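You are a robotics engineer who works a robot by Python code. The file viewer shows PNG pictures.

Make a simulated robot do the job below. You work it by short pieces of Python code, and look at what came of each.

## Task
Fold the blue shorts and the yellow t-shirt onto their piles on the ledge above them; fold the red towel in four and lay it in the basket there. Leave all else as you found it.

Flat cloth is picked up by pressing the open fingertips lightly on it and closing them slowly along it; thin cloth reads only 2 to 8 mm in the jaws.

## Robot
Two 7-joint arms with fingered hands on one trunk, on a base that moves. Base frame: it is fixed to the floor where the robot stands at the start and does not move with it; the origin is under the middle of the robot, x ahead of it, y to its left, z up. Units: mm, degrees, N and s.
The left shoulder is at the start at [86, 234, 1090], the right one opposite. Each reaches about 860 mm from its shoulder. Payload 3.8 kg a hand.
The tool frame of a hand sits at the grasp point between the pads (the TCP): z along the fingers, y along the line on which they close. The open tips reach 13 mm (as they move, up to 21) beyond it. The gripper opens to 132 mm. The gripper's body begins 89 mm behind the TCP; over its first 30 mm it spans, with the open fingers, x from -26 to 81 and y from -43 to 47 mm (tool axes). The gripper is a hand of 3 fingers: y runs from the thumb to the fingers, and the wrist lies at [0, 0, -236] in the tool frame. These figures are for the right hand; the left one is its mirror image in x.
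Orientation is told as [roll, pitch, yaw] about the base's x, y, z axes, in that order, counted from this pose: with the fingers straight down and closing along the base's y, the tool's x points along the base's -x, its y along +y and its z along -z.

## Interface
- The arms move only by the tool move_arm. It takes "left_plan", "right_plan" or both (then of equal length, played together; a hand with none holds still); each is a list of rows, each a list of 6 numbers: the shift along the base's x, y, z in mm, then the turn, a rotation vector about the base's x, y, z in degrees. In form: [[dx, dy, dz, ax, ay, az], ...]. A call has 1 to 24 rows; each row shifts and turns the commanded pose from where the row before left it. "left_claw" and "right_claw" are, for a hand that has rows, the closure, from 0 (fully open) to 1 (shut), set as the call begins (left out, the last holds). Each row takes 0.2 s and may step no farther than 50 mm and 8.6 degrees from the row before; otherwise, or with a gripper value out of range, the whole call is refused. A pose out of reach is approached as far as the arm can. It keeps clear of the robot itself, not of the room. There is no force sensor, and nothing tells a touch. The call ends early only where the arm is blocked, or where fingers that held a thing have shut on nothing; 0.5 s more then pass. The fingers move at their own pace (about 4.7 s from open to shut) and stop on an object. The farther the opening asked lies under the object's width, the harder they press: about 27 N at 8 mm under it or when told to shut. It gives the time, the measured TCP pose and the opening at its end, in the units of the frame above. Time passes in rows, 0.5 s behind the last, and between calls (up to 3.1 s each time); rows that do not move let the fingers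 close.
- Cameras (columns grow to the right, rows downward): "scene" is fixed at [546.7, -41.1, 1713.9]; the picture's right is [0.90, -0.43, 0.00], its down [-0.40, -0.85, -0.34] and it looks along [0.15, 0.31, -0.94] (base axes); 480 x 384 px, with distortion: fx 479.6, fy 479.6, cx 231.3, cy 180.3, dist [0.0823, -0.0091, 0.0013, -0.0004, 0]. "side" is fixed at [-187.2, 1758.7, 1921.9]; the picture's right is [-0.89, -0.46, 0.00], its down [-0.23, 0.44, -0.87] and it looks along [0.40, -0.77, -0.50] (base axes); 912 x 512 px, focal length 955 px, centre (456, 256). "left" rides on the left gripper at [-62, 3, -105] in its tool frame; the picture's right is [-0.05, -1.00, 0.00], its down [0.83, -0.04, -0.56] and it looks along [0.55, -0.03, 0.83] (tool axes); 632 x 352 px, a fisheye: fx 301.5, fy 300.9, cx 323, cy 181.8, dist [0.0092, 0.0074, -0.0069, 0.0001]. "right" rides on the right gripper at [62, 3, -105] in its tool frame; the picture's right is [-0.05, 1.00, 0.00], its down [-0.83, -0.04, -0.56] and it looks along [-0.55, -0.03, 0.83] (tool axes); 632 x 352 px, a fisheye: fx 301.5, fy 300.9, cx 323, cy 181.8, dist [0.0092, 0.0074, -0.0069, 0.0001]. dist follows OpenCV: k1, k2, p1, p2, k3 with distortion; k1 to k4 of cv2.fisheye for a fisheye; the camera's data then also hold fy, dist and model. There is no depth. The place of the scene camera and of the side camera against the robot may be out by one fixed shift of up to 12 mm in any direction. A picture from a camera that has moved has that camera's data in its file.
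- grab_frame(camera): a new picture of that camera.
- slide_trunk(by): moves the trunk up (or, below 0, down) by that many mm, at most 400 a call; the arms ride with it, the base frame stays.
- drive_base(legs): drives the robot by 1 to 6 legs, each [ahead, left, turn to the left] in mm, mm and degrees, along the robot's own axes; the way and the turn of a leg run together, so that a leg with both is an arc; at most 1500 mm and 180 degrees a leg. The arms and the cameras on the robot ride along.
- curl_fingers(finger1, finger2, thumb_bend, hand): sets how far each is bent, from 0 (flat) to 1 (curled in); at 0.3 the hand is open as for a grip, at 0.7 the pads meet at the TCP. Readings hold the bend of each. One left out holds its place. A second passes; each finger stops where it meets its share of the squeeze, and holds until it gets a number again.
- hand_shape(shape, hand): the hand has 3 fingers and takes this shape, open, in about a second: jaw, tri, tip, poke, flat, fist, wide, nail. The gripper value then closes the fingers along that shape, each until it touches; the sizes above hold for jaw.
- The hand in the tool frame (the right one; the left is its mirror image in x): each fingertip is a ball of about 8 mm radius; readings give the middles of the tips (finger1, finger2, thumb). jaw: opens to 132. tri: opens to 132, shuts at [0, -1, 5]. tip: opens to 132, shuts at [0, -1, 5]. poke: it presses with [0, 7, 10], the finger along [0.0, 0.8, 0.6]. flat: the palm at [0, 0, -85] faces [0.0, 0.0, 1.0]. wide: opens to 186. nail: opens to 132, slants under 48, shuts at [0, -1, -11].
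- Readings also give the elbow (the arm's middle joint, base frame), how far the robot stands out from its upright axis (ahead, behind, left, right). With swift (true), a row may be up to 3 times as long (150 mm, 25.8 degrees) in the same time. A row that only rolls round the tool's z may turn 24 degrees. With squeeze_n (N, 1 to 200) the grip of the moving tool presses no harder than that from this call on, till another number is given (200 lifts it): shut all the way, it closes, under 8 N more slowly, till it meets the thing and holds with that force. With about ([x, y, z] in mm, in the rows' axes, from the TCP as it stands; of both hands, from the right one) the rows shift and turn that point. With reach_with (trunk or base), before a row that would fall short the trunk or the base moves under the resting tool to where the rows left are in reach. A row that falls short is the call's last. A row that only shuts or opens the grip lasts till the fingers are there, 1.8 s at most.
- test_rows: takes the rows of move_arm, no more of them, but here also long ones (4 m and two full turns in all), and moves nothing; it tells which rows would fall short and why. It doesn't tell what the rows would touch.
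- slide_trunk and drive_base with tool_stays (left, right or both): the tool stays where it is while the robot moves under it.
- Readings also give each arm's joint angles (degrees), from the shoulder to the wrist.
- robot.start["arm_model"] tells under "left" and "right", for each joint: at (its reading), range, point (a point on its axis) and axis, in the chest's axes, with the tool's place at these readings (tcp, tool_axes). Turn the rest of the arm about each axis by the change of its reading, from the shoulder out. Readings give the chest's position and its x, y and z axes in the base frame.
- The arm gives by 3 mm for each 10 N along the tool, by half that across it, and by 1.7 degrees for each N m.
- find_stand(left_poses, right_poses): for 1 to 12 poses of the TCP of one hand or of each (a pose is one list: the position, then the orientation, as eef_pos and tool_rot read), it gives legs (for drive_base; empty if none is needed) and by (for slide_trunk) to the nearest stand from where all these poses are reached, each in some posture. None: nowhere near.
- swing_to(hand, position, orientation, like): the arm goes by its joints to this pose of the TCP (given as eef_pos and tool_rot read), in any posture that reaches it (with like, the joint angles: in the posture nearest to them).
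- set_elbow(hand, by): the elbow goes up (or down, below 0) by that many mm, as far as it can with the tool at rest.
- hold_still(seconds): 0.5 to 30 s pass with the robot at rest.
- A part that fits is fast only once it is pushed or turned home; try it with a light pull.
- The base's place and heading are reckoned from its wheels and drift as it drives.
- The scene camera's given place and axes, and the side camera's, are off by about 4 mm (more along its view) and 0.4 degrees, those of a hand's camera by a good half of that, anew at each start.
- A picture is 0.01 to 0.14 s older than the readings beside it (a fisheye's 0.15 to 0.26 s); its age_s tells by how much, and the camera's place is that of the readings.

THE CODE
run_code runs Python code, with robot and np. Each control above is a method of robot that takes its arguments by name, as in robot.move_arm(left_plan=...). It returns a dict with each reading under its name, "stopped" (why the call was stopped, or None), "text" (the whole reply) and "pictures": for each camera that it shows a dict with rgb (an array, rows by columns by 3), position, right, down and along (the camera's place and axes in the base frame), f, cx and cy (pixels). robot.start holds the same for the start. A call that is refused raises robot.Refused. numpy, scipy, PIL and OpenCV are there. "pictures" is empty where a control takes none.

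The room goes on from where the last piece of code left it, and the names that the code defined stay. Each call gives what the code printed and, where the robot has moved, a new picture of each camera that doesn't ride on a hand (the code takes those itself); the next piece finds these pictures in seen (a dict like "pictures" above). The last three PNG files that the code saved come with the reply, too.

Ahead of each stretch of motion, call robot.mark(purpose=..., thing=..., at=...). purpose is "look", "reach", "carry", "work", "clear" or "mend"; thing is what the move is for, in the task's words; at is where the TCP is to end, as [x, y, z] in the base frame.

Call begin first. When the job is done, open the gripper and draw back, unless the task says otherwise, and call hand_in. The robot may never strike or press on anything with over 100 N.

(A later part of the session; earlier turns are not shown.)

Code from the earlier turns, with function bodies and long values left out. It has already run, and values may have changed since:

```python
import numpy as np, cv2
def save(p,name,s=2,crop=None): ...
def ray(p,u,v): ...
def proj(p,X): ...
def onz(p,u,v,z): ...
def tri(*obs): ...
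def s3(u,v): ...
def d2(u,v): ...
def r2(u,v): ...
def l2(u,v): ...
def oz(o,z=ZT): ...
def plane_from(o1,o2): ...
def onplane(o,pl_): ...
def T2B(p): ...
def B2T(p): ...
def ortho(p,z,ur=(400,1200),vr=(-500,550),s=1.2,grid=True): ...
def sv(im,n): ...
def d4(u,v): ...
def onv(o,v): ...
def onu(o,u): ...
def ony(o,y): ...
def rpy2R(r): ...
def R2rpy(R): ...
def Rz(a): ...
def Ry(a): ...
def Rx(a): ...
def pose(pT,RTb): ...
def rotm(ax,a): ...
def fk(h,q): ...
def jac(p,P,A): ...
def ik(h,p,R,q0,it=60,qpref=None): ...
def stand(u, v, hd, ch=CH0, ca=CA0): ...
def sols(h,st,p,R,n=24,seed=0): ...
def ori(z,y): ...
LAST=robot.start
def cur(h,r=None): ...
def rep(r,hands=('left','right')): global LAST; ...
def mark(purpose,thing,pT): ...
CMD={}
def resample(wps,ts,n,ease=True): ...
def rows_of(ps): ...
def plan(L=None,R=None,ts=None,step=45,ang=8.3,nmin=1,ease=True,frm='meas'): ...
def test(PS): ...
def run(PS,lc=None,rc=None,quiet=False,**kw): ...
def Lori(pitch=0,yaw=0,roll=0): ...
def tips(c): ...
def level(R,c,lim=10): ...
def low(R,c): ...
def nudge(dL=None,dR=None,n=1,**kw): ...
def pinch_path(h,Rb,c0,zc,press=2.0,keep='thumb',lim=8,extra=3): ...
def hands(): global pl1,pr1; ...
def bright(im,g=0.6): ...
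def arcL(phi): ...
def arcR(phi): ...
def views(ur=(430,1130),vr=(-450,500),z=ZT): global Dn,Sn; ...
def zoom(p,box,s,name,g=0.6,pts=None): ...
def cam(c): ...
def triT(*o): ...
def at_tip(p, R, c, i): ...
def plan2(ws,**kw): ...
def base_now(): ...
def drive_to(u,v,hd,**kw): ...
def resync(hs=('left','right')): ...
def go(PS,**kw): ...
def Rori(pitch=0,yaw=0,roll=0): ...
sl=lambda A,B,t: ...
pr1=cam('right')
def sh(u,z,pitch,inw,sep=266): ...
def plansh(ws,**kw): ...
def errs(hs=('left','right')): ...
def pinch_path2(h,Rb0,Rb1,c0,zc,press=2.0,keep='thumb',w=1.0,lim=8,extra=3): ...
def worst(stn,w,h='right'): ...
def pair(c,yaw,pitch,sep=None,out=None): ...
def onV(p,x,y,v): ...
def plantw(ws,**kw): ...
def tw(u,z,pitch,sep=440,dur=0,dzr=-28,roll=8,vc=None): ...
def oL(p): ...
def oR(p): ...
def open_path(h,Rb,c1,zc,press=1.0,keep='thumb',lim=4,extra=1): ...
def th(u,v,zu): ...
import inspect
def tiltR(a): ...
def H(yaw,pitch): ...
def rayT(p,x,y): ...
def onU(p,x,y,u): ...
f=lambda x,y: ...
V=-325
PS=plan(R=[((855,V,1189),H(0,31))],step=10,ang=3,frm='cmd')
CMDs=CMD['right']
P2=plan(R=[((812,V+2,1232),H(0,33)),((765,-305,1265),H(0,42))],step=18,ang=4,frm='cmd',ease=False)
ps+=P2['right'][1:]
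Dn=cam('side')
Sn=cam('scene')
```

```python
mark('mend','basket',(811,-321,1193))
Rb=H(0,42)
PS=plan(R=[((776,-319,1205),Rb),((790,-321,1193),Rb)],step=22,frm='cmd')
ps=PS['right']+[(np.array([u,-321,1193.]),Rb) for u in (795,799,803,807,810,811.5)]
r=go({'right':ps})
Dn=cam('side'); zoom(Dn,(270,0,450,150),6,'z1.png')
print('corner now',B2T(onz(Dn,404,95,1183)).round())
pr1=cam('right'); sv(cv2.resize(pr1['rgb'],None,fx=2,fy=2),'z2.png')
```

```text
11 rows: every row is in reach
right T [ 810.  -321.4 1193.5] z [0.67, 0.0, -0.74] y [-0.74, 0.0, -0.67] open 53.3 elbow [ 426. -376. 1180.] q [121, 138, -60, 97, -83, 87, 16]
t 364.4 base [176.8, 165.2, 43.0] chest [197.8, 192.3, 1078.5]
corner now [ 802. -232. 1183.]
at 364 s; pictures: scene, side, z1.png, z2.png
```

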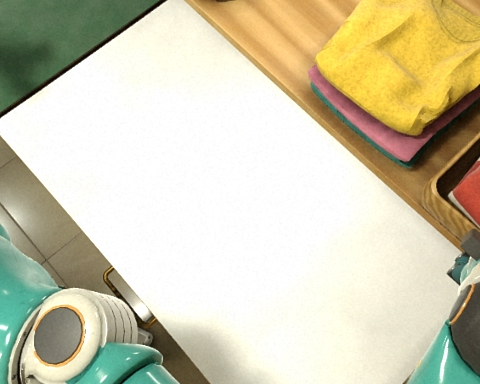

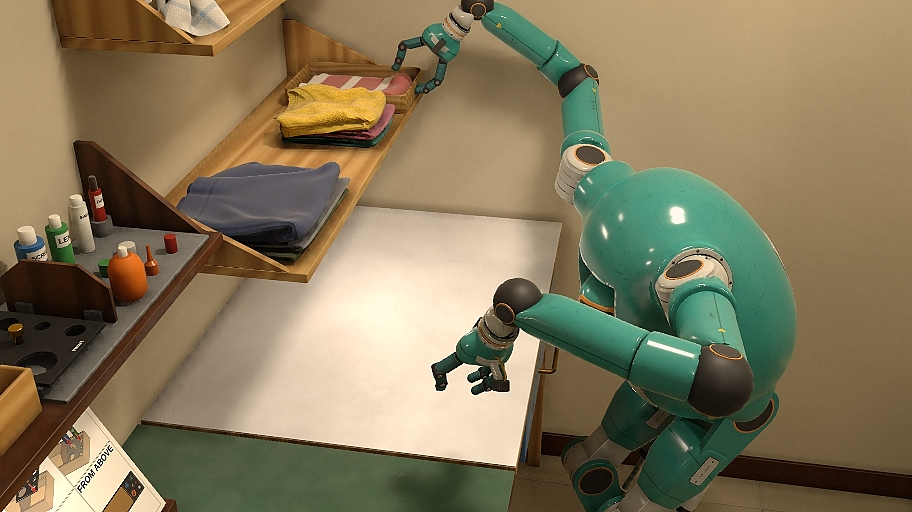

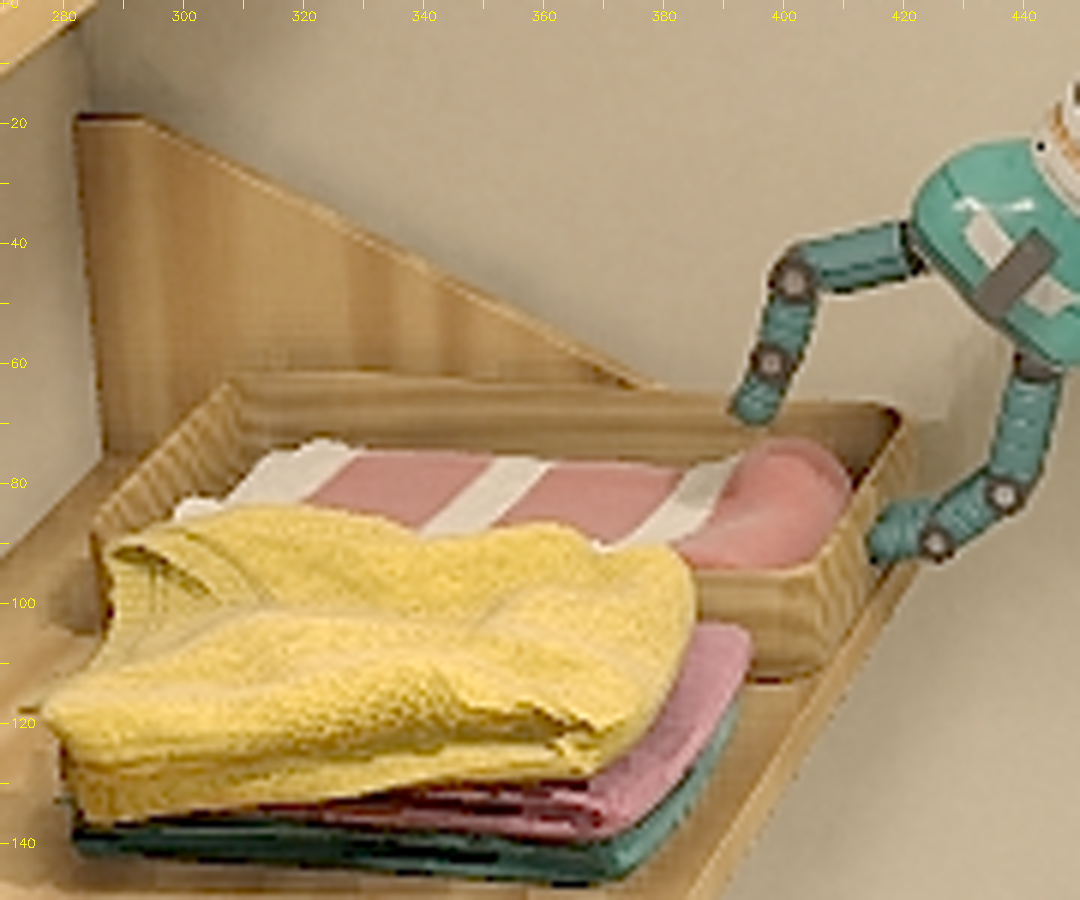

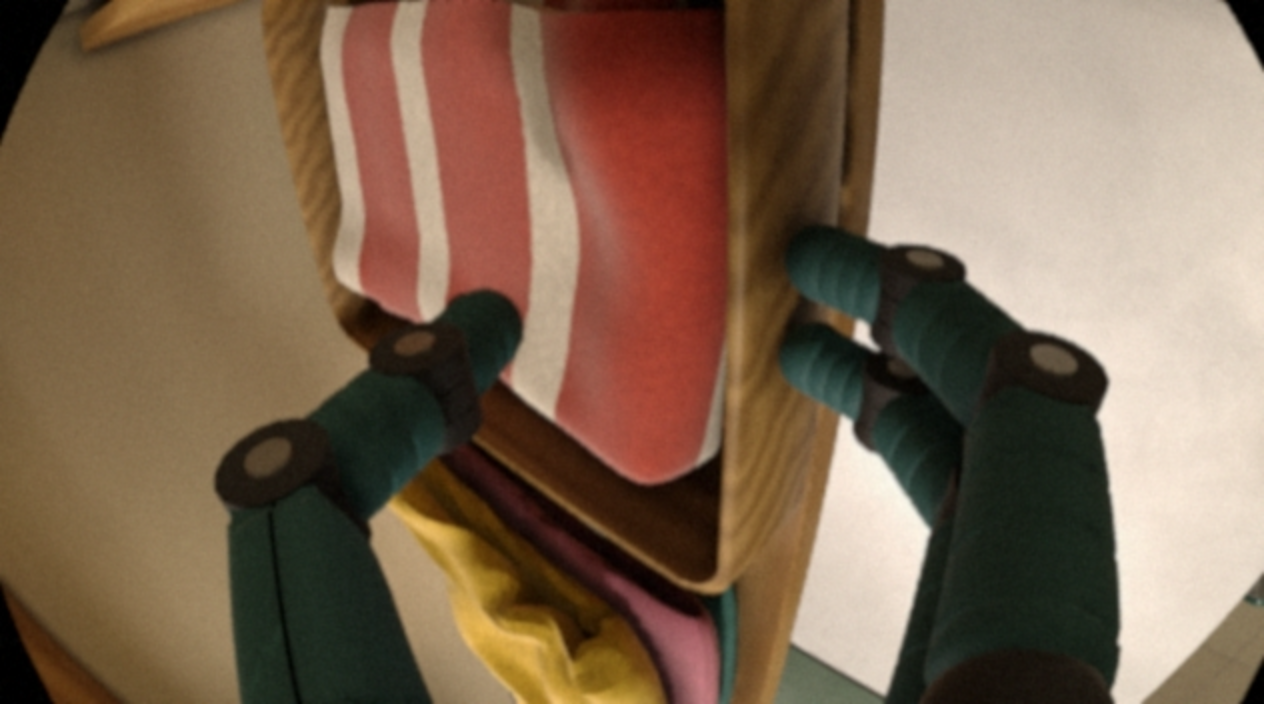

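```python
mark('clear','red towel',(675,-190,1190))
PS=plan(R=[((765,-300,1197),H(0,44)),((675,-190,1190),H(5,48))],step=18,frm='cmd',nmin=17)
n=len(PS['right']); PS['left']=[CMD['left']]*n
r=go(PS,lc=0,rc=0)
hands(); Dn=cam('side'); Sn=cam('scene'); zoom(Dn,(160,40,440,290),4,'z1.png'); zoom(Sn,(180,0,480,260),3,'z2.png')
```

```text
17 rows: every row is in reach
right T [ 673.8 -190.5 1190.2] z [0.74, 0.07, -0.67] y [-0.67, -0.05, -0.74] open 131.8 elbow [ 385. -386. 1138.] q [135, 146, -49, 132, -74, 97, 41]
left T [545.7 505.3 969.5] z [0.41, -0.25, -0.88] y [-0.82, -0.52, -0.24] open 131.8 elbow [ 171.  674. 1155.] q [95, 96, -55, 123, -72, 64, 55]
t 368.3 base [176.7, 165.1, 43.0] chest [198.1, 192.7, 1078.0]
at 368 s; pictures: scene, side, hands.png, z1.png, z2.png
```

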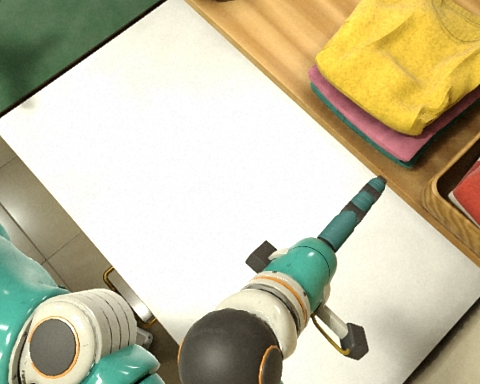

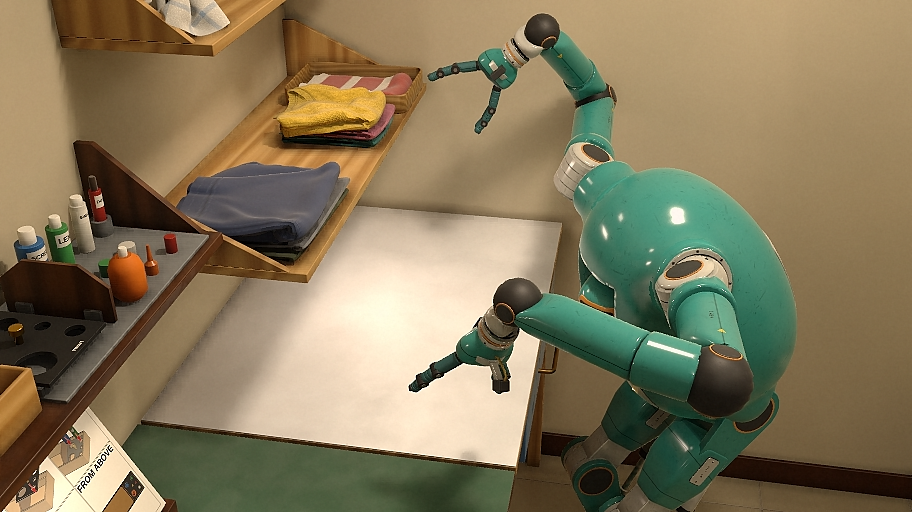

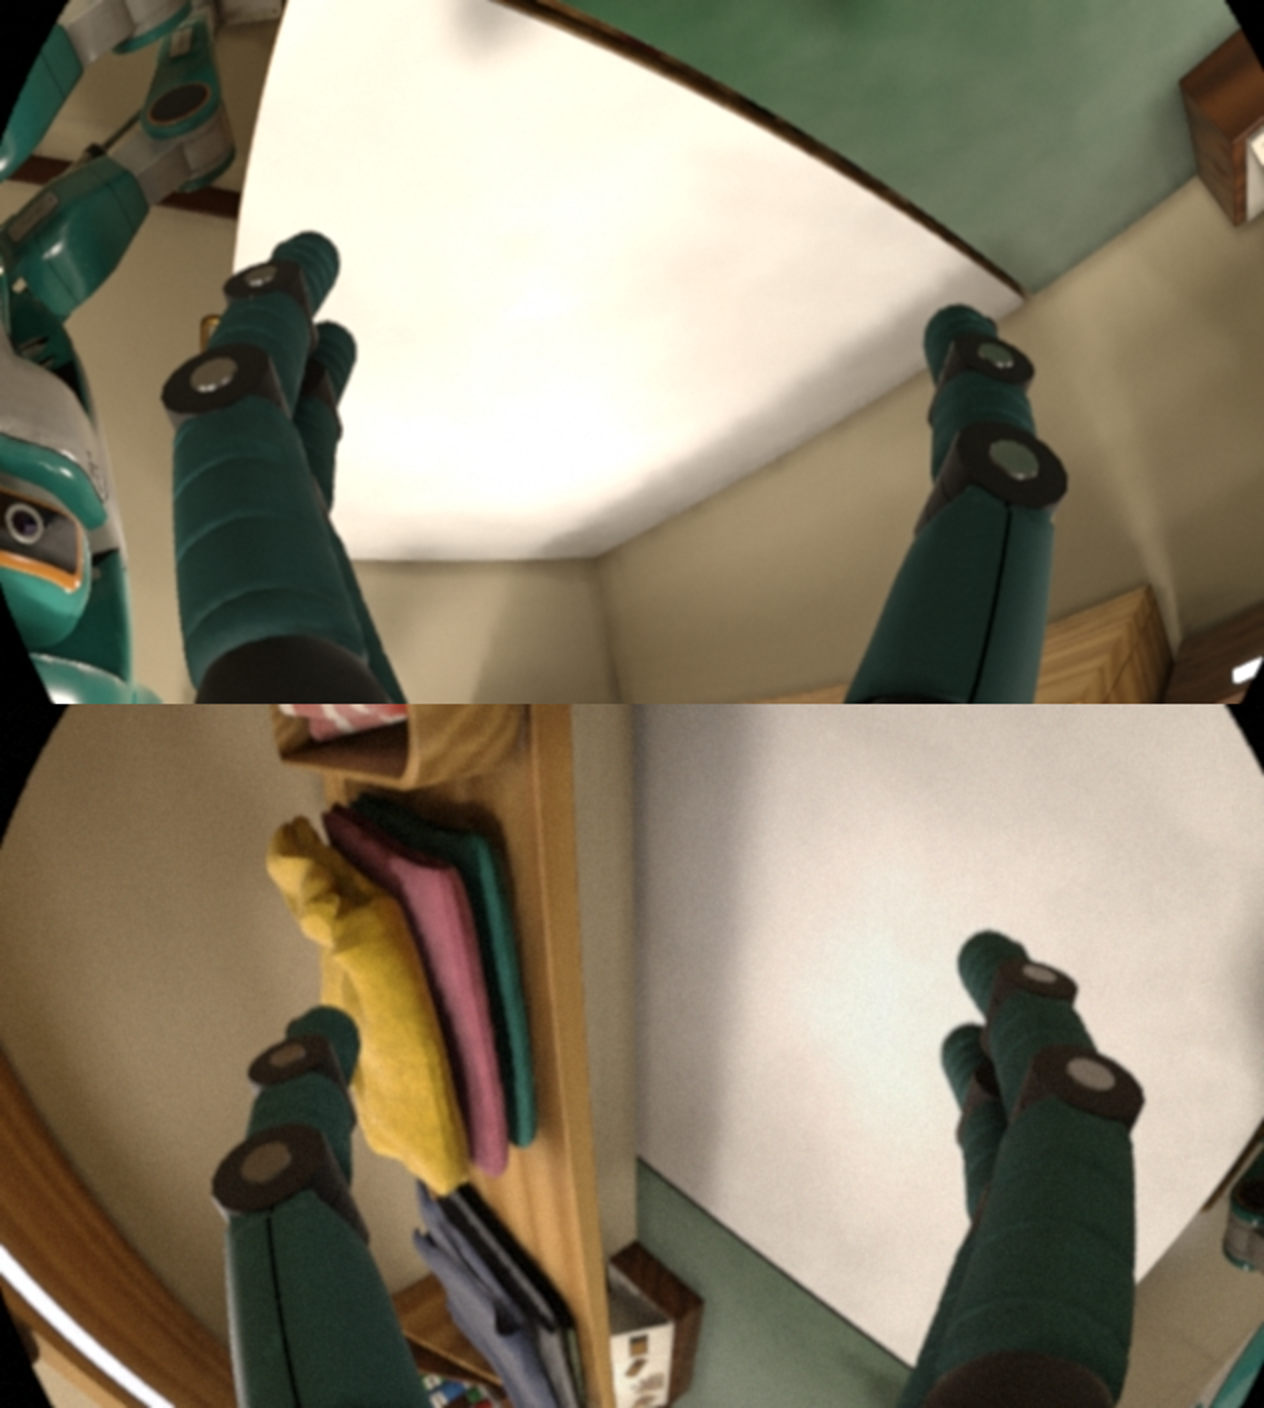

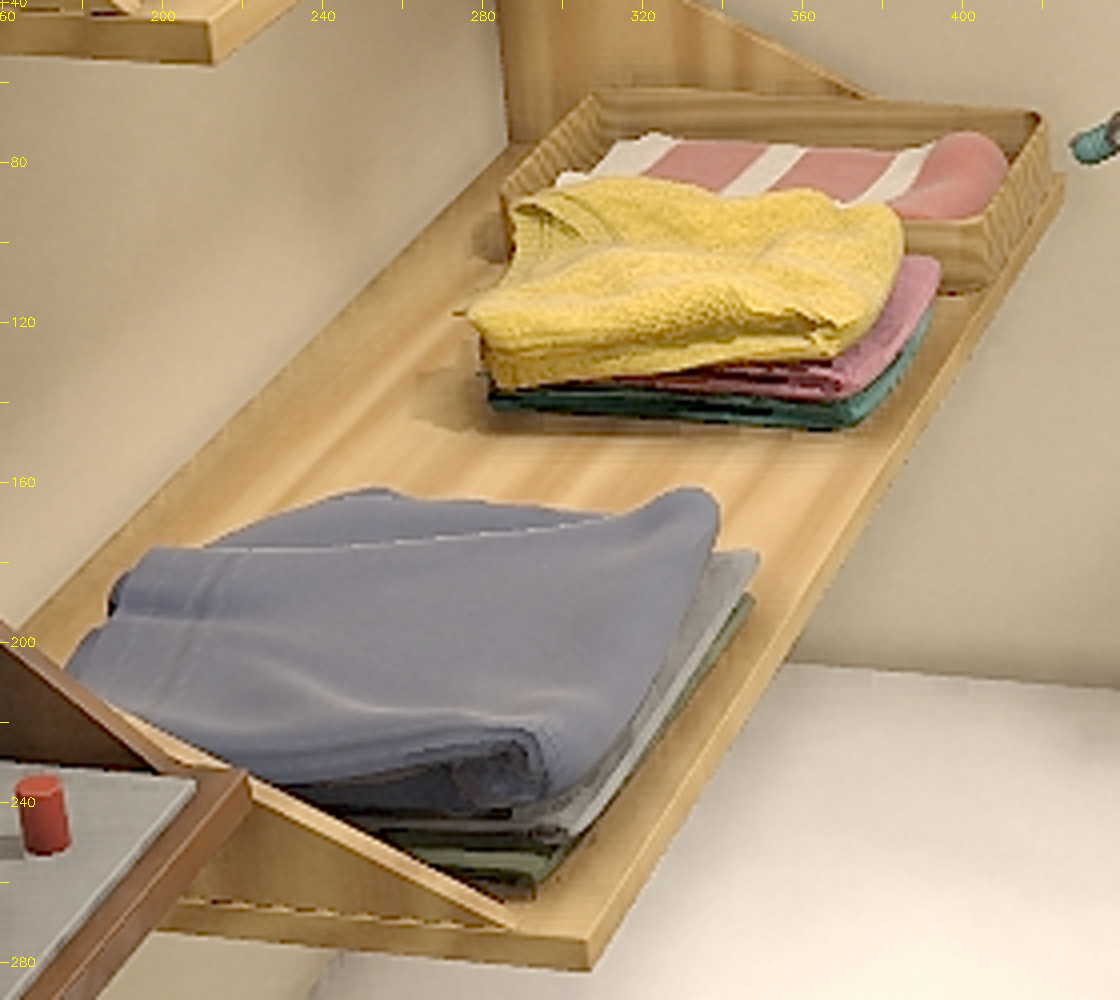

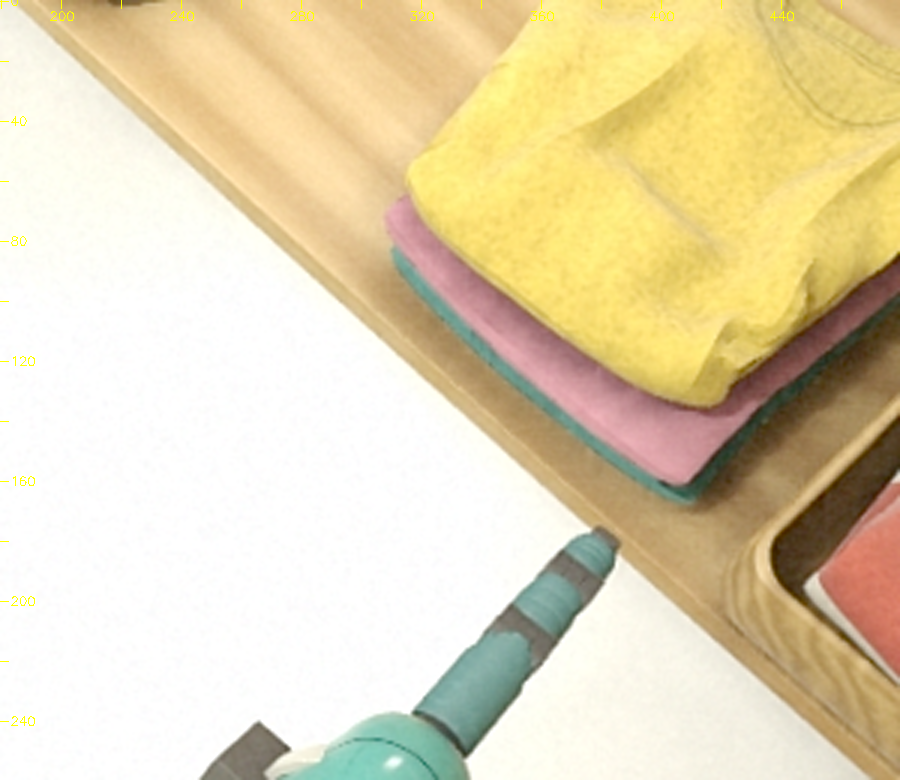

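```python
A=robot.start['pictures']['side']['rgb']; B=Dn['rgb']
d=np.abs(cv2.GaussianBlur(A,(3,3),0).astype(int)-cv2.GaussianBlur(B,(3,3),0).astype(int)).max(2)
sv(np.vstack([A,B,np.dstack([np.clip(d*3,0,255).astype(np.uint8)]*3)]),'cmp.png')
```

```text
at 368 s; pictures: cmp.png
```

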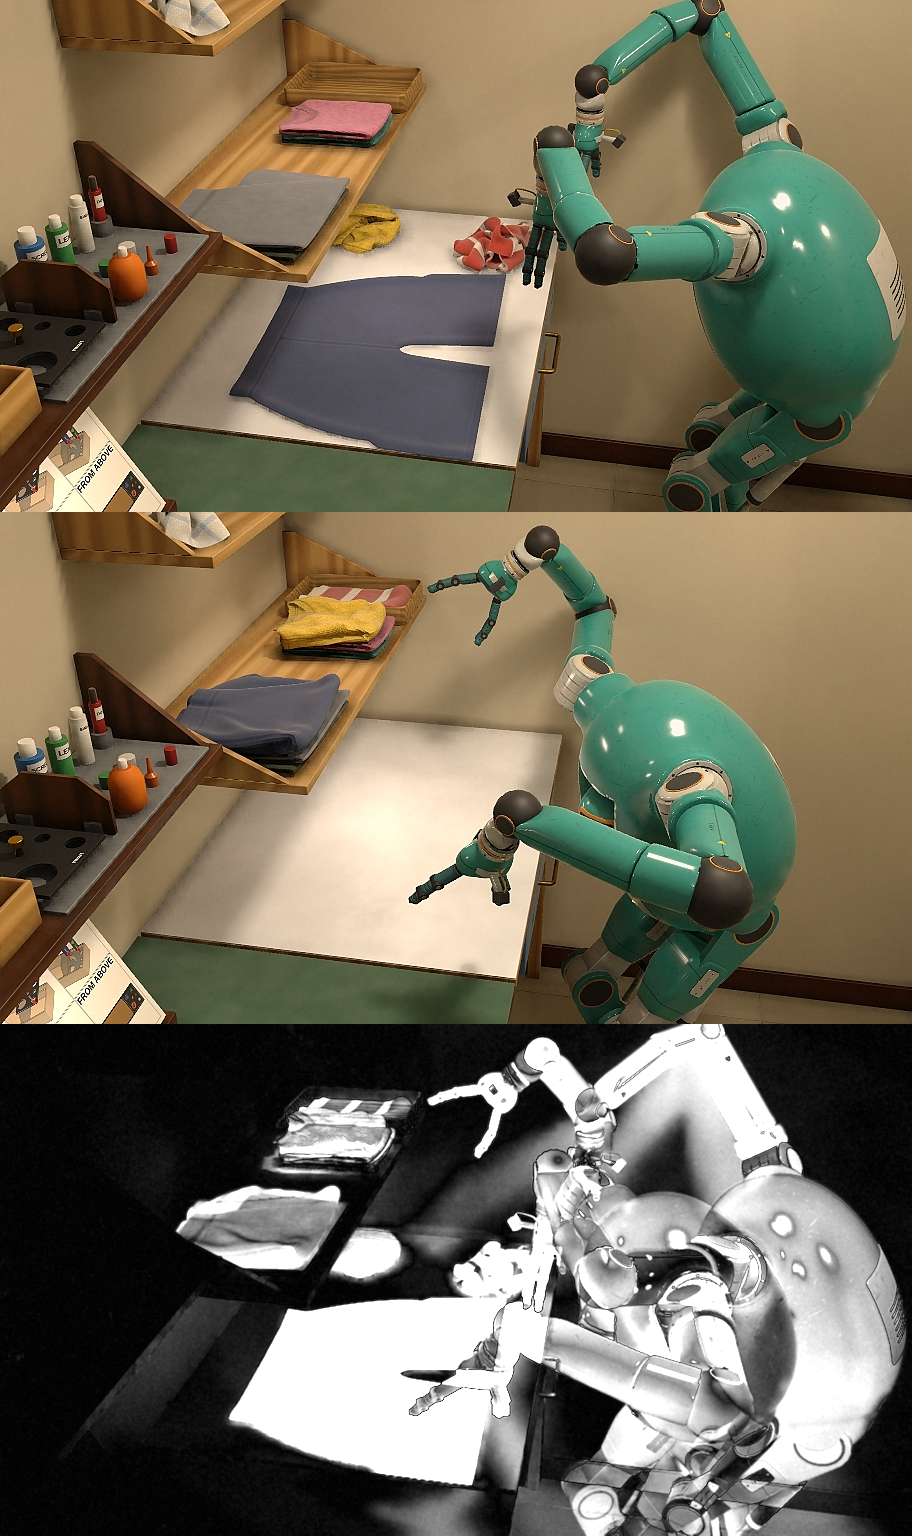

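Request:
hand_in()

```text
Handed in.
```

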